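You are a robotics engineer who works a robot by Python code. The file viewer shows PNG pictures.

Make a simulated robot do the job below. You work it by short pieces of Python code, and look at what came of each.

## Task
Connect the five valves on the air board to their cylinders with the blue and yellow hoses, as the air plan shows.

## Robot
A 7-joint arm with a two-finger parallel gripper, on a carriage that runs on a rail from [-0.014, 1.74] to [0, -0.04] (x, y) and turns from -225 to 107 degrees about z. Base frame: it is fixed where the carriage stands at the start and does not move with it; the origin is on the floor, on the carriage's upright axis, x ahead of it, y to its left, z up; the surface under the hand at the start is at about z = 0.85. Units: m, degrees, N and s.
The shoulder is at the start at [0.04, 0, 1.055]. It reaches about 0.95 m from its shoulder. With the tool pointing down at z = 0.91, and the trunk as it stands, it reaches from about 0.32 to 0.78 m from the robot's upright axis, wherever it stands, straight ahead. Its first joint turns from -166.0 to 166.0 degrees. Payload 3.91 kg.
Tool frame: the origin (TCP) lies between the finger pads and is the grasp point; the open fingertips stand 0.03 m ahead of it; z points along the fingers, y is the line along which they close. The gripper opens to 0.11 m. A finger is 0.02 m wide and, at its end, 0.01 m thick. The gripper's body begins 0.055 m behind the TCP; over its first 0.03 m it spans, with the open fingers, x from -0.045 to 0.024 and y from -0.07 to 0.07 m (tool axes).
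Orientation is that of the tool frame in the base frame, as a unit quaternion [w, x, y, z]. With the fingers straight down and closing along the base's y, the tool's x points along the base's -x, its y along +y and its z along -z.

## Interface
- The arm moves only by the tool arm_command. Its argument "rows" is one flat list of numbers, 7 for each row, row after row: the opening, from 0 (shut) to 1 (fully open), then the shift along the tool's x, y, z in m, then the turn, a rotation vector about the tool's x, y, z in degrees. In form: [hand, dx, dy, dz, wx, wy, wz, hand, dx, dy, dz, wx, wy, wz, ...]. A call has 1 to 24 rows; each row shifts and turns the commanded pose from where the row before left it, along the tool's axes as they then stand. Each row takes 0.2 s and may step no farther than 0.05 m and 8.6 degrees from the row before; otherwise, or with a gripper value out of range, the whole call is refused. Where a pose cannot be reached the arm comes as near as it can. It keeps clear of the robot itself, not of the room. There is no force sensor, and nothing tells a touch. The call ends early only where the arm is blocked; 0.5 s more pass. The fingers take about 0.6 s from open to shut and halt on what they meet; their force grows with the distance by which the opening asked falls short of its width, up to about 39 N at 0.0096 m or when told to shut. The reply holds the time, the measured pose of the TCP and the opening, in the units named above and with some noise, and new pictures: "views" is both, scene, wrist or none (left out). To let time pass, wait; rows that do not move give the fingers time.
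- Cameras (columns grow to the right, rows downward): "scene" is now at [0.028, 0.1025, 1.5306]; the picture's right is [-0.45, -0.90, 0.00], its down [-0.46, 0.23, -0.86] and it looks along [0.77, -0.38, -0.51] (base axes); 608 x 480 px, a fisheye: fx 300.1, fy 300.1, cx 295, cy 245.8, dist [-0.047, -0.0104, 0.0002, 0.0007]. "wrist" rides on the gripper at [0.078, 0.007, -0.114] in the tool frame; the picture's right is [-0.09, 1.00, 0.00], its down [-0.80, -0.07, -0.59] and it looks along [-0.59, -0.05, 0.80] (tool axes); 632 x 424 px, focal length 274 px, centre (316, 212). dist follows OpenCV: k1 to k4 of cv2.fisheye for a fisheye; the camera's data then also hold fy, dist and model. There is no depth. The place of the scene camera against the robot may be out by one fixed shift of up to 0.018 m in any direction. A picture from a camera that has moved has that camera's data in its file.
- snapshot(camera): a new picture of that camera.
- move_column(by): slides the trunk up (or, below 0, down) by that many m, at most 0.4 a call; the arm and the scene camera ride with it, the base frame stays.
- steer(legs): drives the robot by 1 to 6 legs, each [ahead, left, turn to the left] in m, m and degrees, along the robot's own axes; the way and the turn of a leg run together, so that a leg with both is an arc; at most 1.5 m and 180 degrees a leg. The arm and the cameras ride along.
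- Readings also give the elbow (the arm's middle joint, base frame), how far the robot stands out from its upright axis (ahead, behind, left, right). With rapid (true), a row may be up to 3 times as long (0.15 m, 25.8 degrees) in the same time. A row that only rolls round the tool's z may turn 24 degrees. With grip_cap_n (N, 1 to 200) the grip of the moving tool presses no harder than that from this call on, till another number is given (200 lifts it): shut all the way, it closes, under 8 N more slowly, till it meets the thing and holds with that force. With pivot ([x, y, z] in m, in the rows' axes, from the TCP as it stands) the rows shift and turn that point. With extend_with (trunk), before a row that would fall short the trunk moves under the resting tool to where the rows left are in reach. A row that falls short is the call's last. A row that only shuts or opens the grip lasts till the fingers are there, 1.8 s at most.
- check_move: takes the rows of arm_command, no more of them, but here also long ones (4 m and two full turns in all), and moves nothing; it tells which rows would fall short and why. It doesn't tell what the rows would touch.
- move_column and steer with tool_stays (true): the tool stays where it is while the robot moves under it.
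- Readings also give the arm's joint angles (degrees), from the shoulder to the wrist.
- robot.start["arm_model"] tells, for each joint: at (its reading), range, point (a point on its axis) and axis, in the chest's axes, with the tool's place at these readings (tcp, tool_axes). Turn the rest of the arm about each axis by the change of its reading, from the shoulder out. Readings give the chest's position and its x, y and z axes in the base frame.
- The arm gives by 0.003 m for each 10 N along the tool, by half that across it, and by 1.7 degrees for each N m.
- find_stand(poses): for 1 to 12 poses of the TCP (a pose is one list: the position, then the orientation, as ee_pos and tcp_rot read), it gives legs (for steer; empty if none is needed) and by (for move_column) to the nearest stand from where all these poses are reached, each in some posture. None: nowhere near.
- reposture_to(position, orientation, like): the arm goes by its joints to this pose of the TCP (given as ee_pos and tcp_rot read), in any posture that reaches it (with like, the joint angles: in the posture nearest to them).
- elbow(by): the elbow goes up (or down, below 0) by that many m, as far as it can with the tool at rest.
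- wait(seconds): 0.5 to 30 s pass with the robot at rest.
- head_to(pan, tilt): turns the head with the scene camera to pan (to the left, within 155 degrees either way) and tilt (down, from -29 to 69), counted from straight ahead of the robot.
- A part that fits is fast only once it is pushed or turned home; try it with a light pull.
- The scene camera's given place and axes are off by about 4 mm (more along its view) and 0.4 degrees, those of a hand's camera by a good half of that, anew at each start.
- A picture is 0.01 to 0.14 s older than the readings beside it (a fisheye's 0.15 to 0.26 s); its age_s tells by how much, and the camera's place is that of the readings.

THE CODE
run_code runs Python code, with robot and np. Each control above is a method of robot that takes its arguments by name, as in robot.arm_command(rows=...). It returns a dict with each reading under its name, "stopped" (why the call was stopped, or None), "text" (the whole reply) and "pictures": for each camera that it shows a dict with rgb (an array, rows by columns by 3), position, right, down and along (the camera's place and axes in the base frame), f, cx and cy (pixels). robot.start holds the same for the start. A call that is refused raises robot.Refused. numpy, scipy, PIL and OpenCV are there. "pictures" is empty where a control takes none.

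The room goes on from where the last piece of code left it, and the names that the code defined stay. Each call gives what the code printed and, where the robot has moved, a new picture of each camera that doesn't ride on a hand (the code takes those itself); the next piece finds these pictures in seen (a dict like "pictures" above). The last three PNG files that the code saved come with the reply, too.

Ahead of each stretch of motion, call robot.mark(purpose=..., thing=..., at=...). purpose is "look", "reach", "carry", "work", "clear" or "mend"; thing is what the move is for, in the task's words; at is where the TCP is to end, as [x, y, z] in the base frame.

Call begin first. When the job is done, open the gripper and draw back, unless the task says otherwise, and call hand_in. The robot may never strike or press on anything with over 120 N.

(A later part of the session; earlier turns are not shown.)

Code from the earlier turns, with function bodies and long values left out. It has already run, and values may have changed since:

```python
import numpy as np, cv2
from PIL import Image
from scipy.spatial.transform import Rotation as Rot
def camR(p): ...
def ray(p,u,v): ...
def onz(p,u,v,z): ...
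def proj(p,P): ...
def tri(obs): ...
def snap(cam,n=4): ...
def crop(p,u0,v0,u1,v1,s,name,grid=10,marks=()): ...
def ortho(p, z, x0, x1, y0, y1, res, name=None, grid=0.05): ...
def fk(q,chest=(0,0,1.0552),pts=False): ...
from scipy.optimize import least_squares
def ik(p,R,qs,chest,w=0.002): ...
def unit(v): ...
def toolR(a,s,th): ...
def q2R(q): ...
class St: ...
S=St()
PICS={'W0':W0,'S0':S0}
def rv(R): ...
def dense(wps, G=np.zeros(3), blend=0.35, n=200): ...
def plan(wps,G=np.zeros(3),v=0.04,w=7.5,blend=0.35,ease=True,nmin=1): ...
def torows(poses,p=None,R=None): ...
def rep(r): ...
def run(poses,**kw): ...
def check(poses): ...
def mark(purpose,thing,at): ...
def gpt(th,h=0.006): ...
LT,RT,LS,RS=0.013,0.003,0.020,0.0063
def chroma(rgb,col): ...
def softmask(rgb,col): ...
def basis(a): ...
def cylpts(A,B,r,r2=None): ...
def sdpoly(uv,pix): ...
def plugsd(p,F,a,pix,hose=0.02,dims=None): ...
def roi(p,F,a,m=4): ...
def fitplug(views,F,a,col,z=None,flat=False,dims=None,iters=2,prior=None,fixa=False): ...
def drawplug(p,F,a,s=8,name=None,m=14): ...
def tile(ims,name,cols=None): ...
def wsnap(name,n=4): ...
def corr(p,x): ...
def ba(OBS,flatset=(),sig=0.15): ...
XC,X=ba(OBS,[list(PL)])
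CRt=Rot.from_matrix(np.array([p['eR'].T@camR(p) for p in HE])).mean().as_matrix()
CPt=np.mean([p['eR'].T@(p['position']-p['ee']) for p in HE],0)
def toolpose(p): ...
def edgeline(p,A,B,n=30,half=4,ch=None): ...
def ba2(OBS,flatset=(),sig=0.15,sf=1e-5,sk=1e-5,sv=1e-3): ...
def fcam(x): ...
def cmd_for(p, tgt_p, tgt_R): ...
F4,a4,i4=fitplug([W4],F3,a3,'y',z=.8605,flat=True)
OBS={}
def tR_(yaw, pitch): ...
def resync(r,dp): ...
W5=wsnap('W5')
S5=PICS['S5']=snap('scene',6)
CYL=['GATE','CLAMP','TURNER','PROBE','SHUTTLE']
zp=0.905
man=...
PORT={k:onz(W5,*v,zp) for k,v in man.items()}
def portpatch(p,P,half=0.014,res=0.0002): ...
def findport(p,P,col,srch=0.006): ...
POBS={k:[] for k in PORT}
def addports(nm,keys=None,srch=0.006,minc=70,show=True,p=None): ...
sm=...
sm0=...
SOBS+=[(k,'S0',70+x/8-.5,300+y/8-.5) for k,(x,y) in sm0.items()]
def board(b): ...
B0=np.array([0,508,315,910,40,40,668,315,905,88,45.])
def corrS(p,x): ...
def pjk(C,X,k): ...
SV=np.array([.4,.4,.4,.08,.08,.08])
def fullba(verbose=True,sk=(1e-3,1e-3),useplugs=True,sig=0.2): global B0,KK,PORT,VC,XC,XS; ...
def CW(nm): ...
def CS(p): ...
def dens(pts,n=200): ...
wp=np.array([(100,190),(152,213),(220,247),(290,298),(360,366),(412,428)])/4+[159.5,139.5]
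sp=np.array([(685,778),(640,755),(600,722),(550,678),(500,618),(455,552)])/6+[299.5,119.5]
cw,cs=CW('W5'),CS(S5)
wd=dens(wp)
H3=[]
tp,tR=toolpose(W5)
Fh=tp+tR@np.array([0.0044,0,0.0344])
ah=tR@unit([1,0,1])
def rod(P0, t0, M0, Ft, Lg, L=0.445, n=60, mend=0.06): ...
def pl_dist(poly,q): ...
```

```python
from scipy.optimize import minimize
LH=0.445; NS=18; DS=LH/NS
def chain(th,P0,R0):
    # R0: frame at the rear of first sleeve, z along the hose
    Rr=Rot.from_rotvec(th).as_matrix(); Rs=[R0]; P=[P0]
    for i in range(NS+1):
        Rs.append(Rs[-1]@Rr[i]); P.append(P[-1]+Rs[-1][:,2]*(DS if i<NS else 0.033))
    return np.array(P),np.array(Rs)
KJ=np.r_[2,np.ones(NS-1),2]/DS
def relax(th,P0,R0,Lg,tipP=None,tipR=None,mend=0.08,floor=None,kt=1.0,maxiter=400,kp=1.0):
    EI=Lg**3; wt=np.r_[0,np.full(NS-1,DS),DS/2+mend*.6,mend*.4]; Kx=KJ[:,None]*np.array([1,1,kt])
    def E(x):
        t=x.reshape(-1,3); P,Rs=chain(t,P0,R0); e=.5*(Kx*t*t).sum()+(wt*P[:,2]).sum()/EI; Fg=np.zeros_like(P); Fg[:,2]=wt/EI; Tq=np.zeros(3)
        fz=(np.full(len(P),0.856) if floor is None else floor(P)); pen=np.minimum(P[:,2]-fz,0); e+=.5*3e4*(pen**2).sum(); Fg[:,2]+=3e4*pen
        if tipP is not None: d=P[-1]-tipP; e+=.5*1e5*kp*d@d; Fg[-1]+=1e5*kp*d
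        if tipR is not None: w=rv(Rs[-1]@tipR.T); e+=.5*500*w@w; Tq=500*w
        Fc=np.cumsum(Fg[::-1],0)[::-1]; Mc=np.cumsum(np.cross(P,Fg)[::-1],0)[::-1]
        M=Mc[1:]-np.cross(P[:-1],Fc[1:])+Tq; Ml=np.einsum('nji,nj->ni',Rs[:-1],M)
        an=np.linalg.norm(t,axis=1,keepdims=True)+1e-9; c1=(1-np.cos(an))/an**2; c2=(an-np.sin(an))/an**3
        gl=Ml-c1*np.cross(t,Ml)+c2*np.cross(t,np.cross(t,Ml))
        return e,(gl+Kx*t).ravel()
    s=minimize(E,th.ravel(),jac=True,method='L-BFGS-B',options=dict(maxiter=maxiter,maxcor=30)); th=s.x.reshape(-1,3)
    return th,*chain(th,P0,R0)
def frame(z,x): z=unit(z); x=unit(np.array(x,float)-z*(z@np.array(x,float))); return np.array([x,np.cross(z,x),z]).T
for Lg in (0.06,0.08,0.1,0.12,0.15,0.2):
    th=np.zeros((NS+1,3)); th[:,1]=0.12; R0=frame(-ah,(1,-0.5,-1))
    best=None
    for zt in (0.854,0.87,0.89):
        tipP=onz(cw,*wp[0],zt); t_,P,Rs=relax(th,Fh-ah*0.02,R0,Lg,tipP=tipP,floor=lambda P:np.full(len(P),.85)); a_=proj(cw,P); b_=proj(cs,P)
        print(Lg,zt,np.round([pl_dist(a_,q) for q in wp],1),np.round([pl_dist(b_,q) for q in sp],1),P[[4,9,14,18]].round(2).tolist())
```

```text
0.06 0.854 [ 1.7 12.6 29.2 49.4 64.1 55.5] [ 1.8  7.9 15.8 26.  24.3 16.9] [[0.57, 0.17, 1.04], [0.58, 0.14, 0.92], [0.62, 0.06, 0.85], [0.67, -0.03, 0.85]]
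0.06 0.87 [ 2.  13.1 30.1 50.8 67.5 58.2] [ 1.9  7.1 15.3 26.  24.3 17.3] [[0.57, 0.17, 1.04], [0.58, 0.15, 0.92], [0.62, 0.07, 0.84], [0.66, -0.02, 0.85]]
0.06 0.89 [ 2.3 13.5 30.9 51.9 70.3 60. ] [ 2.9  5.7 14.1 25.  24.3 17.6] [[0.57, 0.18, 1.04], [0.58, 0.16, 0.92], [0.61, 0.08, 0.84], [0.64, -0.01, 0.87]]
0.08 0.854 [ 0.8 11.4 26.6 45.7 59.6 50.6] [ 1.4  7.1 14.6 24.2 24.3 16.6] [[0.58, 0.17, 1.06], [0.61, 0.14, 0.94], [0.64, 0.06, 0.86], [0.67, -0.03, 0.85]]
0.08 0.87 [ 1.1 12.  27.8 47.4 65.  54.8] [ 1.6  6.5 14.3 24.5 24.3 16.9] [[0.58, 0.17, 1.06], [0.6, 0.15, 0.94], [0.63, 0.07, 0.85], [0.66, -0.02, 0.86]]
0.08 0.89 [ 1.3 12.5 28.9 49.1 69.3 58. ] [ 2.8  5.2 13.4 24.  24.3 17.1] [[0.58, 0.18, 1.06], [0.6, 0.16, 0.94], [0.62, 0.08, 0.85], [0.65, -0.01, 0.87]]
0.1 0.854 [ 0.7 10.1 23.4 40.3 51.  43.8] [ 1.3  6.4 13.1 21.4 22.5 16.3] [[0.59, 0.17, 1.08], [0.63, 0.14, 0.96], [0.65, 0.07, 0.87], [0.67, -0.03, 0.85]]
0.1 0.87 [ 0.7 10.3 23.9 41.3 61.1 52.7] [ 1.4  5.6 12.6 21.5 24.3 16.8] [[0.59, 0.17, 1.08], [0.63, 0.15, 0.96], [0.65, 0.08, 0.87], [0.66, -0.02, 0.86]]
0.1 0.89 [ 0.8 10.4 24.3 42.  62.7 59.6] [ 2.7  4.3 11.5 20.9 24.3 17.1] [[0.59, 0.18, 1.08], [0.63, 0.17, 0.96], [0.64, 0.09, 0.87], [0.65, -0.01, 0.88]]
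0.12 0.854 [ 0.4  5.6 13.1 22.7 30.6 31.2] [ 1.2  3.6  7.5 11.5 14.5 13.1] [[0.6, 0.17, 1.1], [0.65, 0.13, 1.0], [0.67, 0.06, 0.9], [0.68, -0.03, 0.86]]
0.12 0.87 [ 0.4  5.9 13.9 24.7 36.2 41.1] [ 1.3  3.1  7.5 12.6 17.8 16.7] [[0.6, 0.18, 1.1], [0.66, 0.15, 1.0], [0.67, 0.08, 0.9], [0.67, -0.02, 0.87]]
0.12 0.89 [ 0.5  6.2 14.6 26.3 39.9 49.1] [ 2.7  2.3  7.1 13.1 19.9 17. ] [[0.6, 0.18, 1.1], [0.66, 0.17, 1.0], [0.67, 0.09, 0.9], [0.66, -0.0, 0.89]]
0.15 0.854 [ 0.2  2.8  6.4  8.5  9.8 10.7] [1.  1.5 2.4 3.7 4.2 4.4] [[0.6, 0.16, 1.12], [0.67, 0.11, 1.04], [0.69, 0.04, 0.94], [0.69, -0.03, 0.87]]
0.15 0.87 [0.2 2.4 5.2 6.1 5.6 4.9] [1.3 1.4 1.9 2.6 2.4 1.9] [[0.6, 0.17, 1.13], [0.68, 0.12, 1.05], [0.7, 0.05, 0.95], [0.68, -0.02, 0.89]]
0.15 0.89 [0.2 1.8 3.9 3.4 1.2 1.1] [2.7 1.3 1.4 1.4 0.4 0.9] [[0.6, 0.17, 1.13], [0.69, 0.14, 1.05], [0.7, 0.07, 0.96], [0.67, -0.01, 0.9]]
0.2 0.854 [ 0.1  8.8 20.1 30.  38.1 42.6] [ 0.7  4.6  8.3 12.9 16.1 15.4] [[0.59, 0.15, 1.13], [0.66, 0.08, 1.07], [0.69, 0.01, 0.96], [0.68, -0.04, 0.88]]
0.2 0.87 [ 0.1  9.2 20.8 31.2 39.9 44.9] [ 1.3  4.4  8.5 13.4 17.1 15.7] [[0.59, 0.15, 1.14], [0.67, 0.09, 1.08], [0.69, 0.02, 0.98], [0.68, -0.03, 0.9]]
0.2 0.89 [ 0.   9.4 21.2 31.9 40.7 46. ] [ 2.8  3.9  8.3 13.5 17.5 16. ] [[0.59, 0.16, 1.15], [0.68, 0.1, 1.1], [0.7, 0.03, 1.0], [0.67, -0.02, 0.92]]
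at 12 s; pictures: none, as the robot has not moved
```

```python
def Rz(d): return Rot.from_euler('z',d,degrees=True).as_matrix()
def plotrods(rods,name,size=900):
    ims=[]
    for ax,(lo0,hi0,lo1,hi1) in (((1,0),(-0.15,0.6,0.35,0.9)),((1,2),(-0.15,0.6,0.83,1.2))):
        sc=size/(hi0-lo0); im=np.full((int((hi1-lo1)*sc),size,3),255,np.uint8)
        px=lambda P:np.c_[(hi0-P[:,ax[0]])*sc,(hi1-P[:,ax[1]])*sc].round().astype(np.int32)
        for k,v in PORT.items(): cv2.circle(im,tuple(map(int,px(v[None])[0])),int(.007*sc),(0,80,255) if k[-1]=='b' else (230,190,0),-1)
        for P,c in rods: cv2.polylines(im,[px(P)],False,c,2)
        ims.append(im)
    Image.fromarray(np.vstack(ims)).save(name)
Lg=0.14; rods=[]
def freehose(port,az,Lg=0.14):
    th=np.zeros((NS+1,3)); th[:,1]=0.12
    return relax(th,PORT[port]+[0,0,.021],Rz(az),Lg)
def arch(p1,p2,twist,Lg=0.14,kt=1.0):
    d=PORT[p2]-PORT[p1]; az=np.degrees(np.arctan2(d[1],d[0])); R0=Rz(az); th=np.zeros((NS+1,3)); th[:,1]=np.pi/(NS+1)
    Re=R0@Rot.from_euler('y',180,degrees=True).as_matrix()
    for tw in np.linspace(0,twist,int(abs(twist)//45)+2):
        th,P,Rs=relax(th,PORT[p1]+[0,0,.021],R0,Lg,tipP=PORT[p2]-[0,0,.012],tipR=Rz(tw)@Re,kt=kt,maxiter=250)
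    return P
for L_ in (0.12,0.14,0.16):
    th,P,Rs=freehose('V3y',-80,L_); print(L_,P[-1].round(3),Rs[-1][:,2].round(2),P[:,2].max().round(3)); rods.append((P,(0,150,0)))
for tw,c in ((0,(0,0,0)),(-120,(255,0,255)),(-250,(255,0,0))): rods.append((arch('V3y','GATEy',tw),c))
for tw,c in ((0,(0,0,0)),(-180,(255,0,0))): rods.append((arch('V1y','CLAMPy',tw),c))
for tw,c in ((0,(0,0,0)),(-100,(255,0,0))): rods.append((arch('V4y','SHUTTLEy',tw),c))
plotrods(rods,'a.png')
```

```text
0.12 [ 0.618 -0.097  0.854] [ 0.17 -0.98 -0.01] 0.982
0.14 [ 0.617 -0.09   0.854] [ 0.17 -0.96 -0.24] 0.995
0.16 [ 0.614 -0.076  0.855] [ 0.15 -0.87 -0.47] 1.008
at 12 s; pictures: a.png
```

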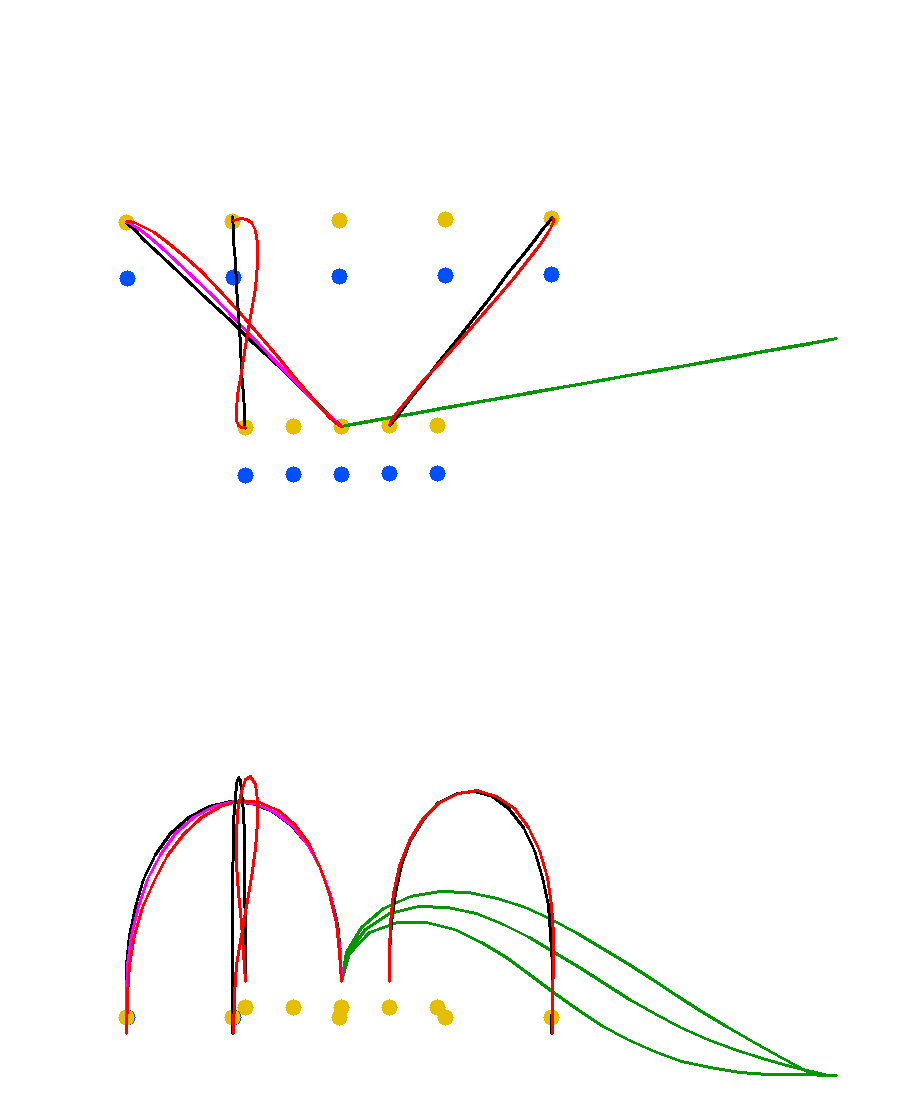

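```python
def truepose(nm):
    # tool pose (virtual frame fixed to the corrected camera)
    c=CW(nm) if isinstance(nm,str) else nm
    Rc=camR(c)@Rot.from_rotvec(np.radians(XC[3:6])).as_matrix().T; pc=np.array(c['position'])-Rc@XC[:3]*1e-3
    R_=Rc@CRt.T; return pc-R_@CPt,R_
c4=CW('W4'); Fq,aq,iq=fitplug([c4],F4,a4,'y',z=.8599,flat=True); tp,tR=truepose('W4'); HF=tR.T@(Fq-tp); HA=tR.T@aq; print(HF,HA,iq)
tipT=HF+HA*LT
Rins=tR_(0,45); P=PORT['V3y']
p1=P+[-0.035,0,0.05+0.09]-Rins@tipT
ps=plan([(p1,Rins,0)],tipT); check(ps)
mark('carry','yellow hose to valve 3',P-Rins@HF)
run(ps); W6=wsnap('W6'); addports('W6')
r=robot.move_column(by=-0.09); resync(r,np.array(r['chest position'])-np.array(S.last['chest position']))
W7=wsnap('W7'); addports('W7'); crop(W6,0,0,632,270,2,'a.png',grid=50); crop(W7,0,0,632,270,2,'w.png',grid=50)
```

```text
[0.00457507 0.00095679 0.03538746] [0.70828993 0.00666819 0.70589015] {'rms': 0.093, 'grow': array([-0.39])}
6 every row is in reach
t 13.9 ee [0.4901, 0.3135, 1.0933] err mm [ 1.7 -1.5  1. ] deg [ 0.19 -0.18 -0.17] w 0.011 q [-9.1, 1.3, 20.7, 127.4, -65.1, 23.1, 85.0] chest [-0.0014, 0.1408, 1.055]  
W6 GATEb:- | GATEy:- | CLAMPb:[4.3 0.9] c113 | CLAMPy:[4.6 0.9] c113 | TURNERb:[4.  0.2] c114 | TURNERy:[4.4 0.2] c119 | PROBEb:[ 3.8 -0.4] c105 | PROBEy:[ 3.9 -0.3] c113 | SHUTTLEb:[ 3.9 -1. ] c99 | SHUTTLEy:[ 3.4 -0.6] c103
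t 15.6 ee [0.4896, 0.3131, 1.0057] err mm [ 0.4 -1.1  2.5] deg [ 0.15 -0.18 -0.06] w 0.011 q [-6.7, 1.3, 23.1, 127.5, -65.4, 23.1, 85.4] chest [-0.0006, 0.14, 0.9659]  
W7 V1b:[ 3.9 -0.1] c84 | GATEb:- | V1y:[ 4.4 -0.1] c110 | GATEy:- | V2b:[ 3.9 -0.4] c170 | CLAMPb:- | V2y:[ 4.3 -0.4] c175 | CLAMPy:- | V3b:[ 3.9 -0.9] c174 | TURNERb:- | V3y:[ 4.3 -0.9] c177 | TURNERy:- | V4b:[ 3.9 -1.4] c181 | PROBEb:- | V4y:[ 4.2 -1.3] c173 | PROBEy:- | V5b:[ 3.7 -1.6] c165 | SHUTTLEb:- | V5y:[ 4.2 -1.7] c165 | SHUTTLEy:-
at 16 s; pictures: scene, a.png, w.png
```

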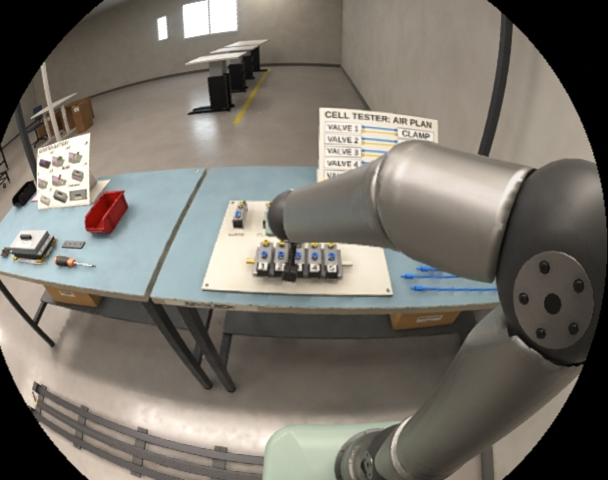

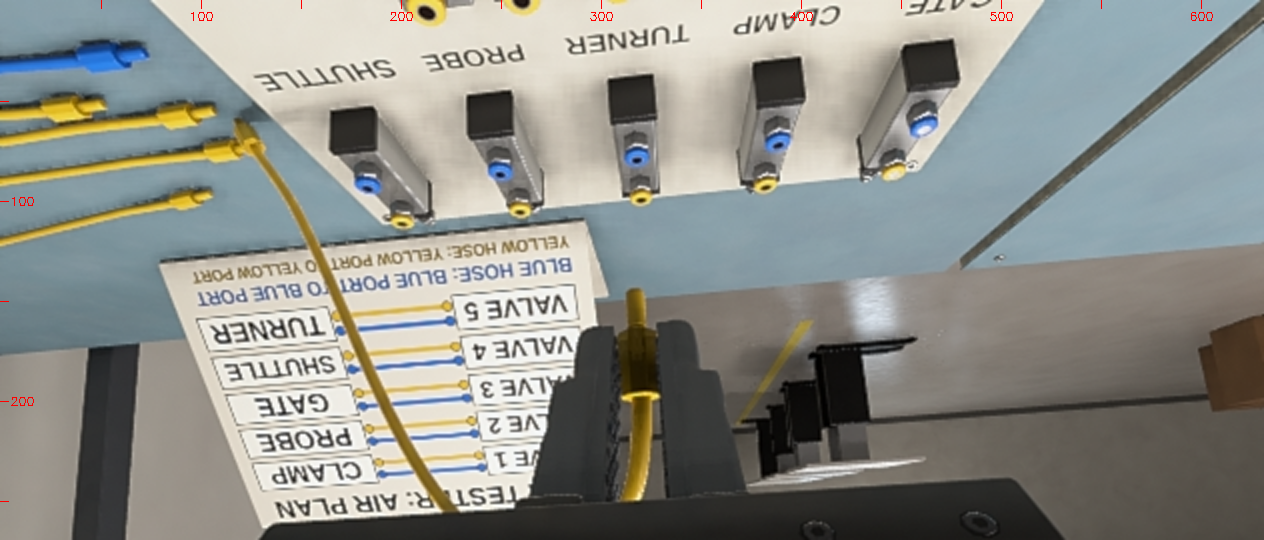

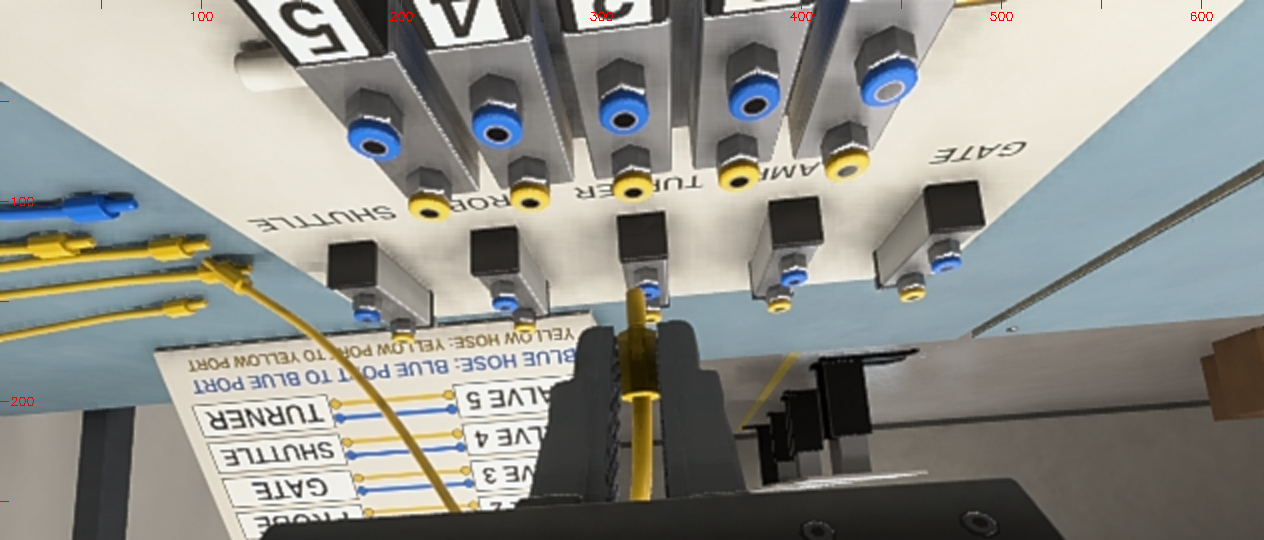

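```python
fullba(sk=(0.5,0.5))
print(PORT['V3y'])
tile([crop(PICS[n],295,135,345,215,9,None) for n in ('W4','W5','W7')],'a.png')
crop(W7,280,20,350,110,12,'b.png',marks=[pjk(CW('W7'),PORT[k],KK) for k in PORT])
```

```text
W0 10 rms 0.12 max 0.26 [ 0.04 -0.03  0.03  0.02 -0.05  0.06]
W1 7 rms 0.08 max 0.14 [-0.24  0.08 -0.04 -0.   -0.07  0.01]
W2 7 rms 0.09 max 0.18 [ 0.46 -0.04 -0.2   0.01  0.08  0.04]
W3 4 rms 0.07 max 0.13 [-0.13 -0.23  0.25  0.03 -0.04 -0.08]
W4 3 rms 0.33 max 0.67 [-0.05  0.24 -0.04 -0.08  0.05 -0.09]
W5 16 rms 0.03 max 0.07 [ 0.02  0.05 -0.08 -0.01  0.01  0.03]
W6 8 rms 0.06 max 0.14 [-0.11 -0.13  0.03  0.02 -0.02 -0.03]
W7 10 rms 0.06 max 0.14 [ 0.09  0.03 -0.01  0.01  0.03  0.03]
S5 rms 0.14
S0 rms 0.20
plug z [0.8567 0.8566 0.8569 0.8563 0.8566 0.8566 0.8566 0.8605]
XC [ 0.37 -0.97 -2.67 -0.06 -0.12 -0.08] [1.7  0.87 0.98 0.11 0.11 0.07] K [0.07 0.01] XS [  2.49   1.97  -5.79  -0.32  -0.08   0.23 -11.8    0.91   0.84] 
B [4.9000e-01 5.0455e+02 3.1510e+02 9.1213e+02 4.0040e+01 4.0100e+01
 6.6984e+02 3.1695e+02 9.0298e+02 8.8540e+01 4.6190e+01] [0.12 0.71 1.65 0.91 0.13 0.17 1.18 1.74 1.02 0.29 0.25] cost 48.84389666804235 180
[0.54465653 0.31544423 0.91213096]
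at 16 s; pictures: a.png, b.png
```

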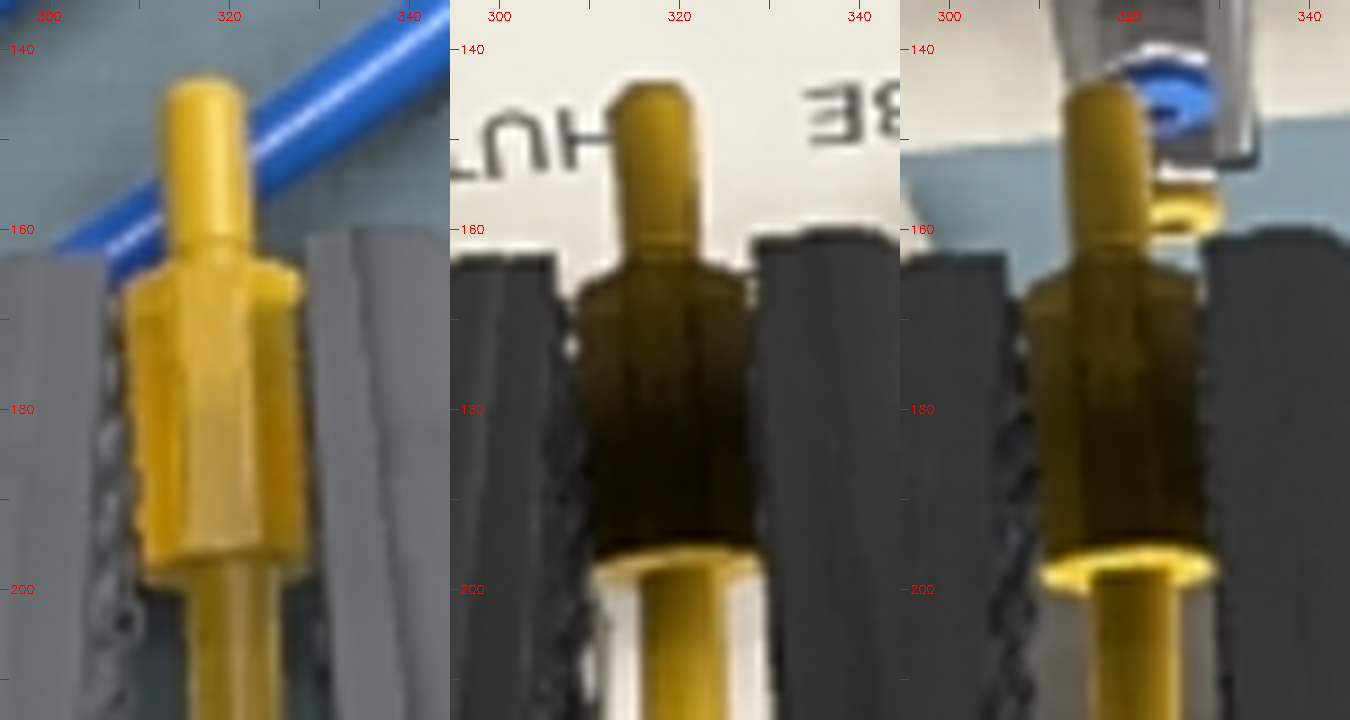

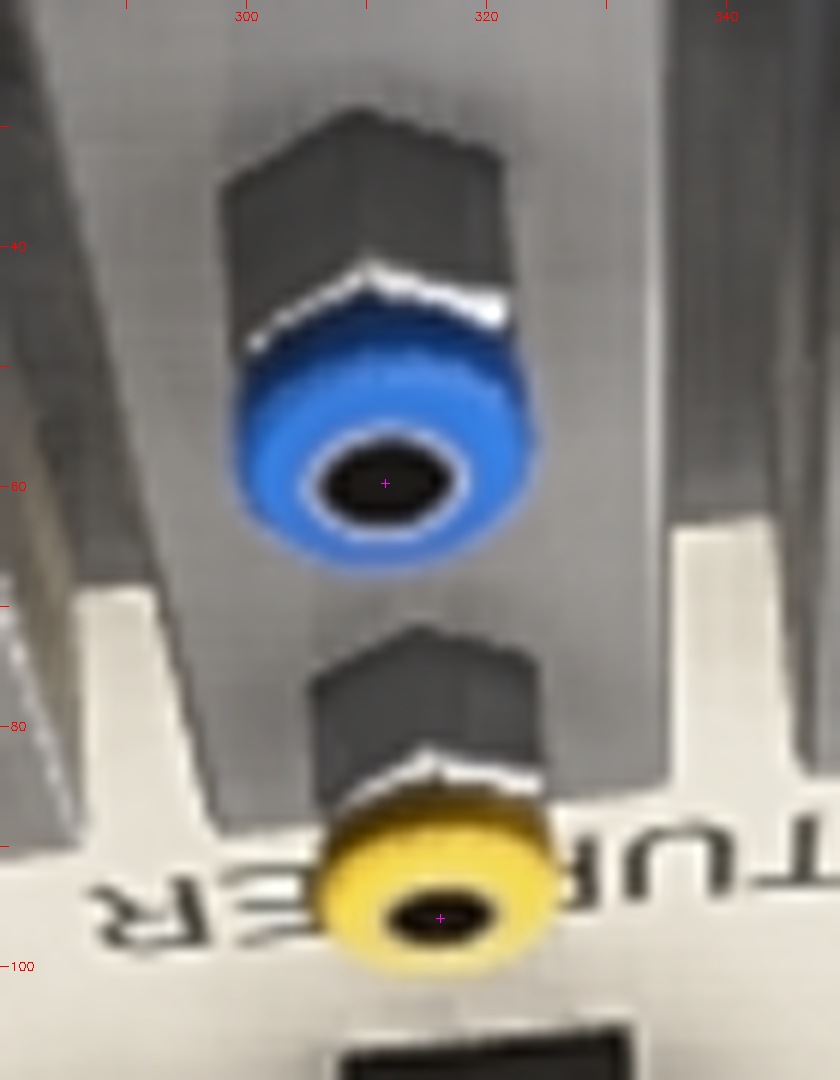

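```python
def pnp(nm,keys=None,show=True):
    p=PICS[nm]; VC[nm]=np.zeros(6)
    for it in range(2):
        addports(nm,keys,srch=0.004,show=False,p=CW(nm))
        ob=[(k,o[1],o[2]) for k in PORT for o in POBS[k] if o[0]==nm]
        if not ob: print('no ports'); return
        X=np.array([PORT[o[0]] for o in ob]); uv=np.array([o[1:] for o in ob])
        s=least_squares(lambda x:np.r_[(proj(corr(p,XC+x),X)-uv).ravel()/0.15,x/SV/1.5],np.zeros(6),loss='soft_l1'); VC[nm]=s.x
    e=proj(CW(nm),X)-uv
    if show: print(nm,'pnp',s.x.round(2),{o[0]:round(float(np.hypot(*d)),2) for o,d in zip(ob,e)})
fullba(verbose=False)
c4=CW('W4'); Fq,aq,iq=fitplug([c4],F4,a4,'y',z=.8605,flat=True); tp,tR=truepose('W4'); HF=tR.T@(Fq-tp); HA=tR.T@aq; print(HF,HA,iq)
def tipstate(nm,port):
    tp,tR=truepose(nm); T=tp+tR@(HF+HA*LT); d=T-PORT[port]; A=tR@HA
    print('tip - port (mm)',(d*1000).round(2),'axis',A.round(3)); return d,A
def alignR(A,R):
    ax=np.cross(A,[0,0,-1.]); return Rot.from_rotvec(ax/max(np.linalg.norm(ax),1e-9)*np.arcsin(min(1,np.linalg.norm(ax)))).as_matrix()@R
def tipcmd(nm,port,off,level=True):
    # command that brings the tip to port+off (relative to picture nm)
    d,A=tipstate(nm,port); cp,cR=PICS[nm]['cmd']; tT=HF+HA*LT; R=alignR(A,cR) if level else cR
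    return cp+cR@tT-d+np.array(off)-R@tT,R
cp,cR=tipcmd('W7','V3y',[0,0,0.005])
run(plan([(cp+[-0.006,0,0.015],cR,0),(cp,cR,0)],v=0.025))
wsnap('W8'); pnp('W8'); tipstate('W8','V3y')
def showtip(nm,name='a.png',s=9):
    c=CW(nm); tp,tR=truepose(nm); return crop(PICS[nm],270,105,365,210,s,name,marks=[proj(c,tp+tR@(HF+HA*LT))]+[proj(c,PORT[k]) for k in PORT])
showtip('W8'); crop(PICS['W8'],0,0,632,270,2,'w.png',grid=50)
```

```text
XC [ 0.42 -0.94 -2.52 -0.07 -0.13 -0.08] [1.67 0.85 0.81 0.11 0.1  0.07] K [0. 0.] XS [  2.5    1.93  -5.75  -0.32  -0.07   0.24 -11.95   0.96   0.95] 
B [4.8000e-01 5.0456e+02 3.1511e+02 9.1216e+02 4.0040e+01 4.0090e+01
 6.6982e+02 3.1694e+02 9.0305e+02 8.8560e+01 4.6190e+01] [0.12 0.7  1.63 0.88 0.13 0.17 1.18 1.74 0.93 0.28 0.25] cost 48.914387754268915 180
[0.00522487 0.00033228 0.03517981] [0.70825964 0.00793579 0.70590744] {'rms': 0.093, 'grow': array([-0.4])}
tip - port (mm) [-34.27  -0.96  53.12] axis [ 0.003  0.013 -1.   ]
t 16.8 ee [0.5244, 0.3145, 0.9574] err mm [ 0.8 -1.2  2.2] deg [ 0.4   0.16 -0.03] w 0.011 q [-8.2, 11.0, 20.8, 125.1, -83.5, 23.1, 101.3] chest [-0.0008, 0.14, 0.9659]  
W8 pnp [ 0.68  0.71  1.15 -0.06  0.05  0.03] {'V1b': 0.52, 'V1y': 0.07, 'V2b': 0.08, 'V2y': 0.05, 'V3b': 0.01, 'V3y': 0.09, 'V4b': 0.08, 'V4y': 0.13, 'V5b': 0.13, 'V5y': 0.06}
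tip - port (mm) [1.43 0.78 4.07] axis [-0.006  0.002 -1.   ]
at 17 s; pictures: scene, a.png, w.png
```

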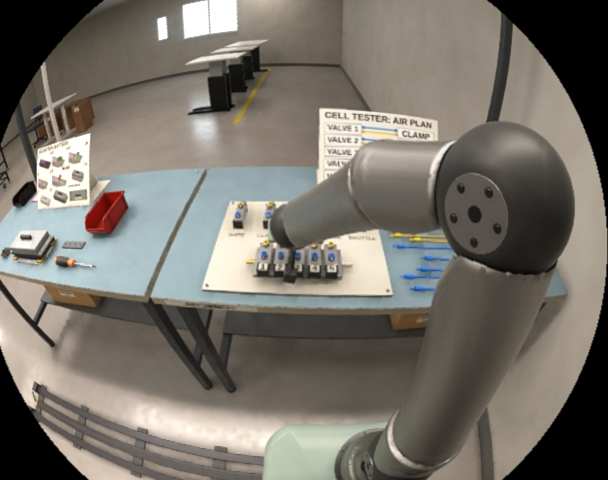

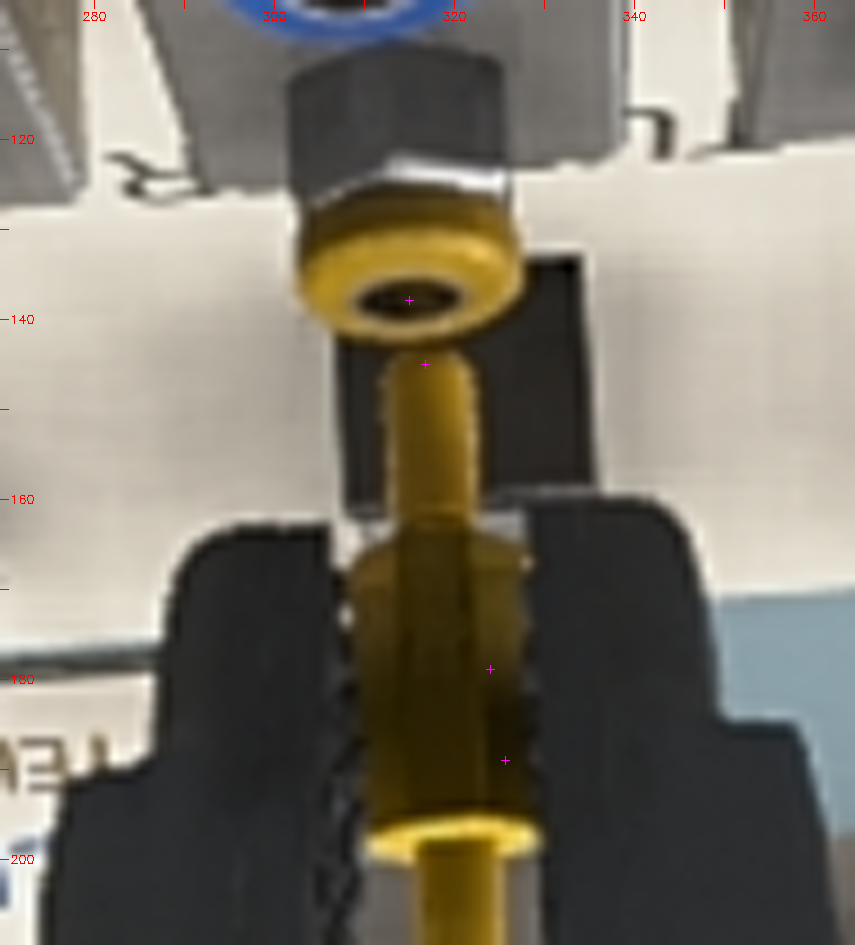

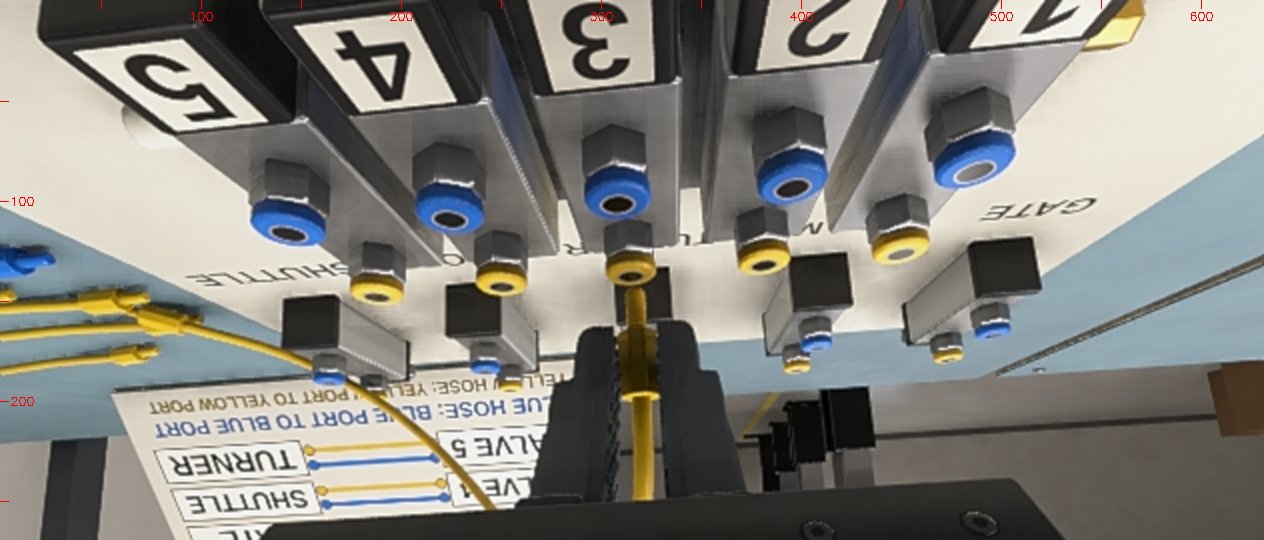

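```python
POBS['V1b']=[o for o in POBS['V1b'] if o[0] not in('W7','W8')]
fullba(verbose=True)
c4=CW('W4'); Fq,aq,iq=fitplug([c4],F4,a4,'y',z=.8603,flat=True); tp,tR=truepose('W4'); HF=tR.T@(Fq-tp); HA=tR.T@aq; print(HF,HA,iq)
cp,cR=tipcmd('W8','V3y',[0,0,0.002],level=False)
mark('work','yellow hose into valve 3',cp+[0,0,-0.014])
run([(cp,cR,0),(cp+[0,0,-0.003],cR,0),(cp+[0,0,-0.006],cR,0)])
wsnap('W9'); pnp('W9',[k for k in PORT if k not in('V3y','V1b')]); tipstate('W9','V3y'); showtip('W9')
```

```text
W0 10 rms 0.12 max 0.27 [ 0.05 -0.03  0.02  0.02 -0.05  0.07]
W1 7 rms 0.08 max 0.15 [-0.23  0.07 -0.02  0.   -0.07  0.01]
W2 7 rms 0.09 max 0.18 [ 0.46 -0.02 -0.19 -0.    0.08  0.04]
W3 4 rms 0.07 max 0.14 [-0.13 -0.23  0.24  0.03 -0.04 -0.08]
W4 3 rms 0.33 max 0.67 [-0.05  0.24 -0.05 -0.08  0.05 -0.09]
W5 16 rms 0.04 max 0.07 [-0.08  0.   -0.08 -0.01  0.    0.03]
W6 8 rms 0.06 max 0.16 [-0.21 -0.22 -0.04  0.05 -0.04 -0.04]
W7 9 rms 0.06 max 0.19 [-0.08 -0.2  -0.4   0.04  0.01  0.01]
W8 9 rms 0.04 max 0.09 [ 0.44  0.41  0.57 -0.05  0.05  0.02]
S5 rms 0.14
S0 rms 0.20
plug z [0.8561 0.8561 0.8563 0.8558 0.8561 0.8561 0.8561 0.86  ]
XC [ 0.54 -0.97 -1.83 -0.01 -0.12 -0.08] [1.66 0.81 0.75 0.09 0.09 0.06] K [-0. -0.] XS [  2.54   2.03  -5.79  -0.34  -0.06   0.23 -11.11   1.05   0.17] 
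B [4.8000e-01 5.0460e+02 3.1502e+02 9.1166e+02 4.0030e+01 4.0010e+01
 6.6958e+02 3.1681e+02 9.0259e+02 8.8440e+01 4.6080e+01] [0.11 0.65 1.61 0.82 0.11 0.14 1.14 1.74 0.91 0.27 0.24] cost 56.54041525090643 196
[0.0051825  0.00045743 0.03542853] [0.7082507  0.00781705 0.70591773] {'rms': 0.093, 'grow': array([-0.42])}
tip - port (mm) [1.04 0.82 4.19] axis [-0.006  0.002 -1.   ]
t 17.9 ee [0.5239, 0.3136, 0.9522] err mm [ 1.3 -1.3  5.2] deg [ 0.4  -0.2  -0.02] w 0.011 q [-8.6, 11.3, 20.4, 126.0, -87.2, 23.0, 105.1] chest [-0.0011, 0.1399, 0.9661]  
W9 pnp [-0.54  0.4  -0.71 -0.11 -0.    0.02] {'V1y': 0.04, 'V2b': 0.03, 'V2y': 0.08, 'V3b': 0.03, 'V4b': 0.09, 'V4y': 0.06, 'V5b': 0.06, 'V5y': 0.05}
tip - port (mm) [-0.01 -0.69  0.7 ] axis [ 0.003  0.003 -1.   ]
at 18 s; pictures: scene, a.png
```

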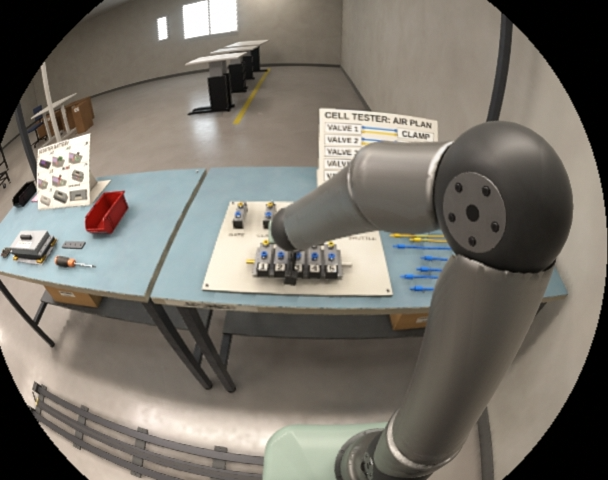

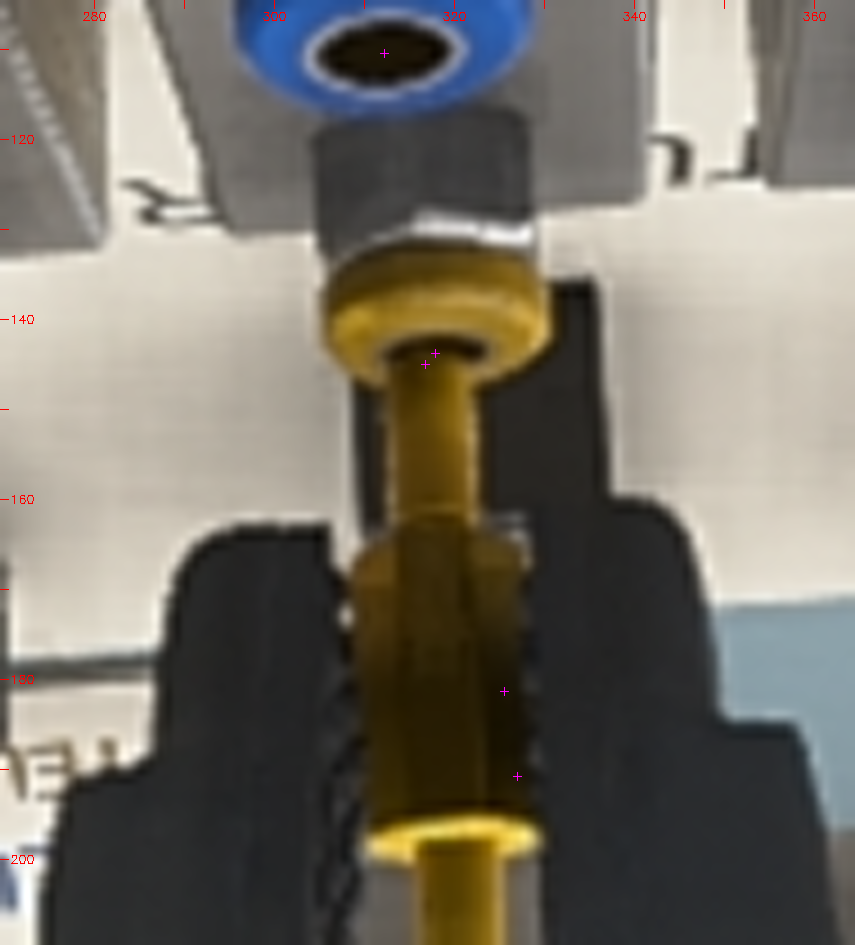

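```python
mark('mend','yellow hose into valve 3',S.p+[-0.0013,0,-0.01])
run([(S.p+[-0.0003,0,0.004],S.R,0),(S.p+[-0.0013,0.0003,0.0055],S.R,0)])
wsnap('W10'); pnp('W10',[k for k in PORT if k not in('V3y','V1b')]); tipstate('W10','V3y')
tile([crop(PICS[n],300,125,336,170,18,None,marks=[proj(CW(n),PORT['V3y'])]) for n in ('W9','W10')],'a.png')
```

```text
t 18.6 ee [0.5204, 0.3145, 0.9538] err mm [-0.9 -0.7  1.3] deg [ 0.4   0.16 -0.03] w 0.011 q [-8.5, 10.9, 20.7, 125.9, -84.7, 23.0, 102.7] chest [-0.0008, 0.14, 0.9658]  
W10 pnp [ 0.4   0.22 -0.18 -0.07  0.09  0.08] {'V1y': 0.04, 'V2b': 0.06, 'V2y': 0.06, 'V3b': 0.04, 'V4b': 0.07, 'V4y': 0.11, 'V5b': 0.05, 'V5y': 0.07}
tip - port (mm) [-2.67  0.48  1.62] axis [-0.007  0.002 -1.   ]
at 19 s; pictures: scene, a.png
```

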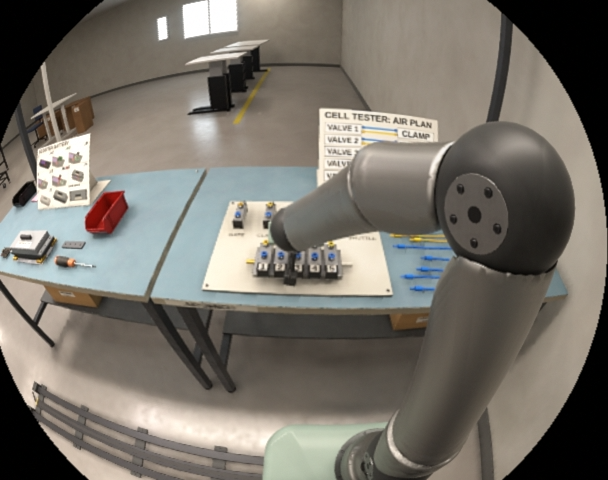

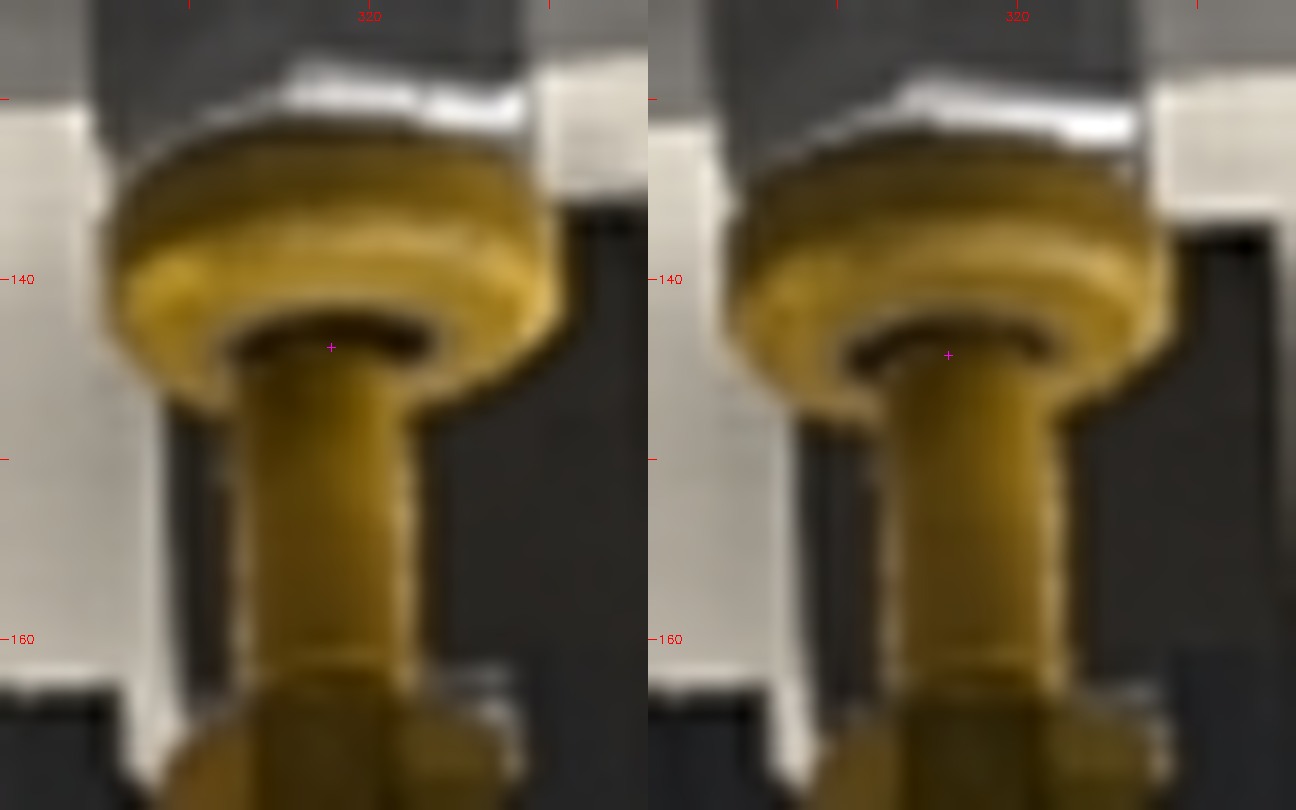

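```python
mark('work','yellow hose into valve 3',S.p+[0,0,-0.013])
run([(S.p+[0.0006,-0.0005,-0.001],S.R,0),(S.p+[0.0006,-0.0005,-0.0045],S.R,0)])
wsnap('W11'); pnp('W11',[k for k in PORT if k not in('V3y','V1b')]); tipstate('W11','V3y')
tile([crop(PICS[n],300,125,336,170,18,None,marks=[proj(CW(n),PORT['V3y'])]) for n in ('W10','W11')],'a.png')
```

```text
t 19.3 ee [0.5209, 0.3129, 0.9511] err mm [-1.  -1.8  3.1] deg [0.57 0.17 0.17] w 0.011 q [-8.5, 11.1, 20.4, 126.3, -86.8, 22.7, 104.7] chest [-0.0008, 0.1401, 0.9659]  
W11 pnp [-0.3  -0.12 -0.15 -0.01 -0.02  0.05] {'V1y': 0.04, 'V2b': 0.03, 'V2y': 0.03, 'V4b': 0.07, 'V4y': 0.04, 'V5b': 0.07, 'V5y': 0.04}
tip - port (mm) [-2.51 -0.1  -1.17] axis [-0.004  0.005 -1.   ]
at 19 s; pictures: scene, a.png
```

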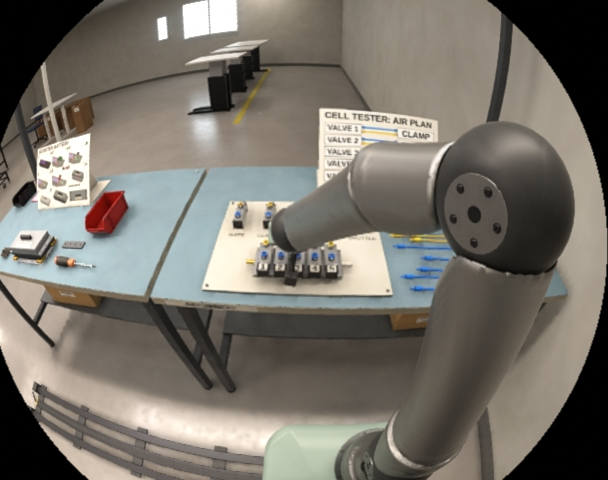

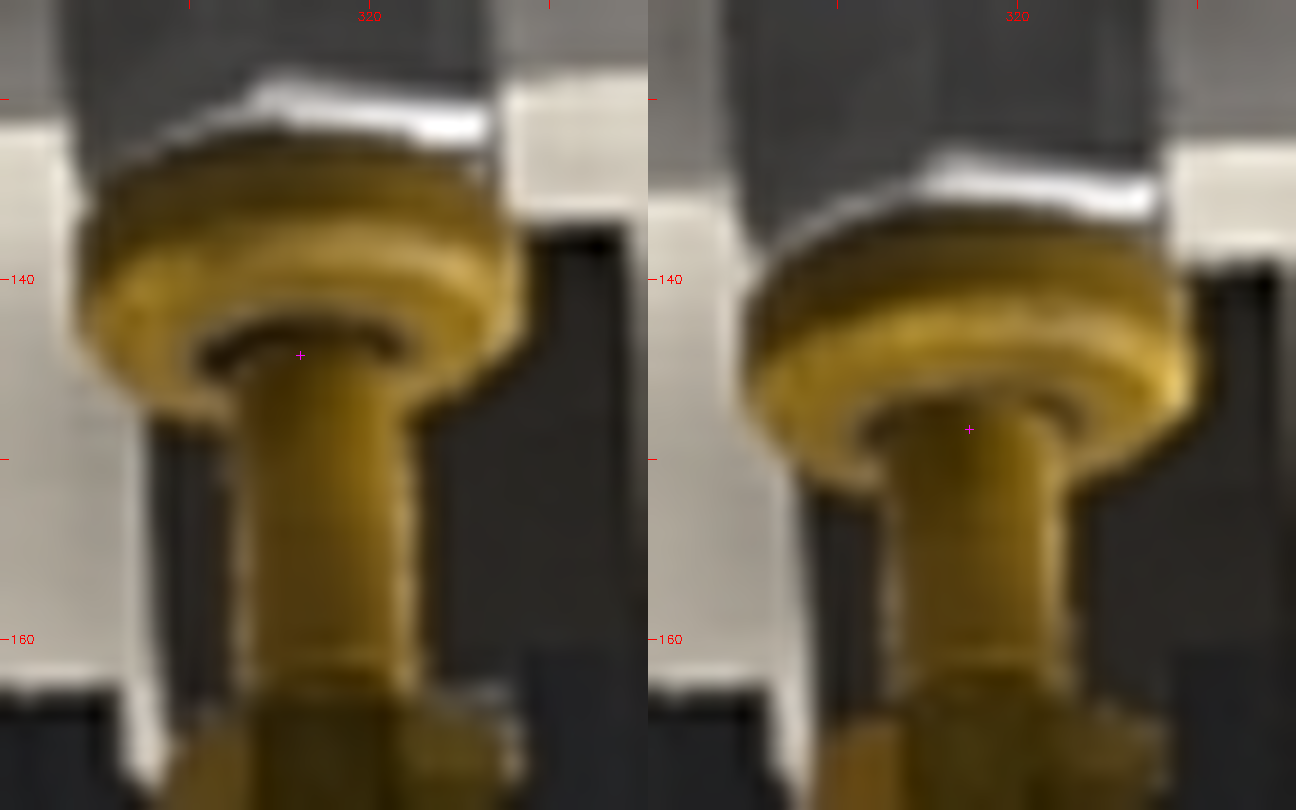

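```python
run([(S.p+[0,0,-0.004],S.R,0),(S.p+[0,0,-0.008],S.R,0),(S.p+[0,0,-0.012],S.R,0)])
wsnap('W12'); pnp('W12',[k for k in PORT if k not in('V3y','V1b','V3b')]); tipstate('W12','V3y'); showtip('W12')
```

```text
t 20.3 ee [0.5216, 0.3141, 0.943] err mm [-0.3 -0.6  7. ] deg [ 0.46 -0.56  0.13] w 0.011 q [-9.1, 12.1, 20.1, 127.1, -92.2, 23.2, 110.3] chest [-0.001, 0.14, 0.9659]  
W12 pnp [ 0.48 -0.5   0.54 -0.05 -0.    0.  ] {'V1y': 0.12, 'V2b': 0.05, 'V2y': 0.07, 'V4b': 0.12, 'V4y': 0.14, 'V5b': 0.08, 'V5y': 0.01}
tip - port (mm) [-2.44 -0.06 -9.45] axis [ 0.005  0.005 -1.   ]
at 22 s; pictures: scene, a.png
```

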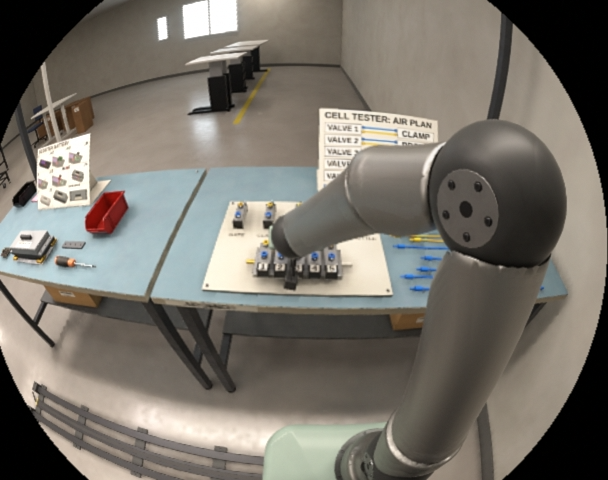

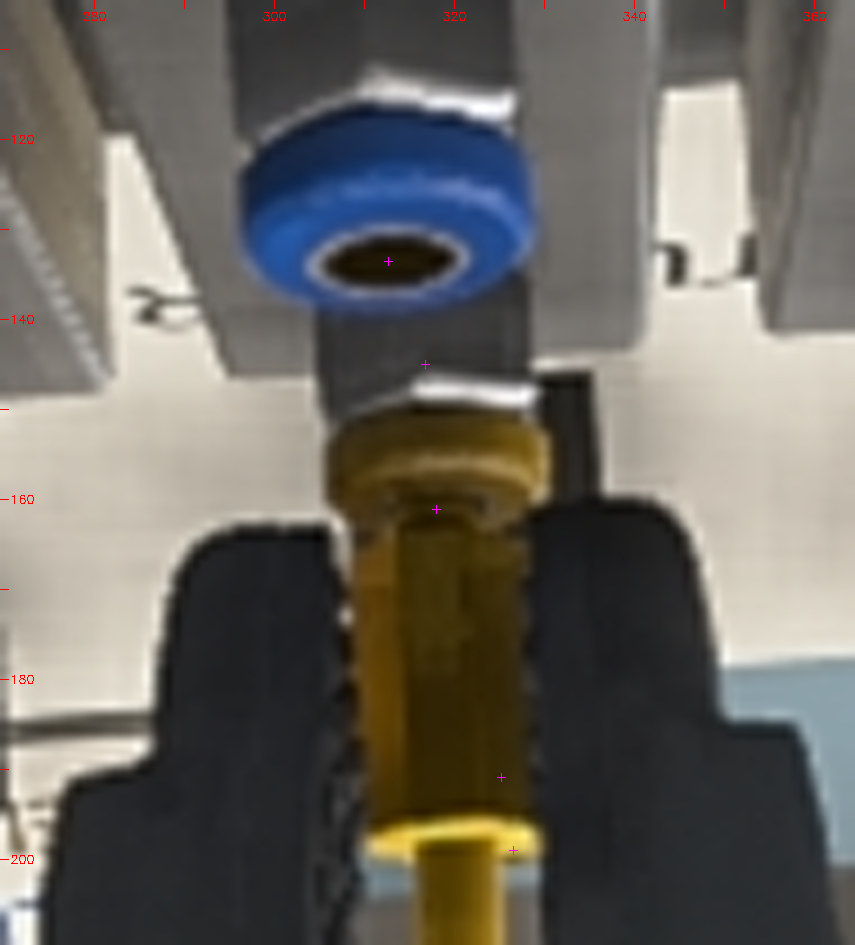

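```python
run([(S.p+[0,0,-0.003],S.R,0)])
VK=lambda *ex:[k for k in PORT if k not in ex]
wsnap('W13'); pnp('W13',VK('V3y','V1b','V3b')); tipstate('W13','V3y')
tile([crop(PICS[n],295,135,341,205,14,None,marks=[proj(CW(n),PORT['V3y'])]) for n in ('W12','W13')],'a.png')
```

```text
t 22.8 ee [0.5211, 0.3139, 0.9396] err mm [-0.8 -0.8  6.6] deg [ 0.4  -0.45 -0.02] w 0.011 q [-9.1, 12.5, 20.0, 127.1, -93.3, 23.2, 111.3] chest [-0.0016, 0.1399, 0.9663]  
W13 pnp [ 0.94  0.14  0.29 -0.05  0.04  0.  ] {'V1y': 0.08, 'V2b': 0.03, 'V2y': 0.13, 'V4b': 0.11, 'V4y': 0.02, 'V5b': 0.08, 'V5y': 0.06}
tip - port (mm) [ -2.38  -0.06 -12.19] axis [ 0.007  0.004 -1.   ]
at 23 s; pictures: scene, a.png
```

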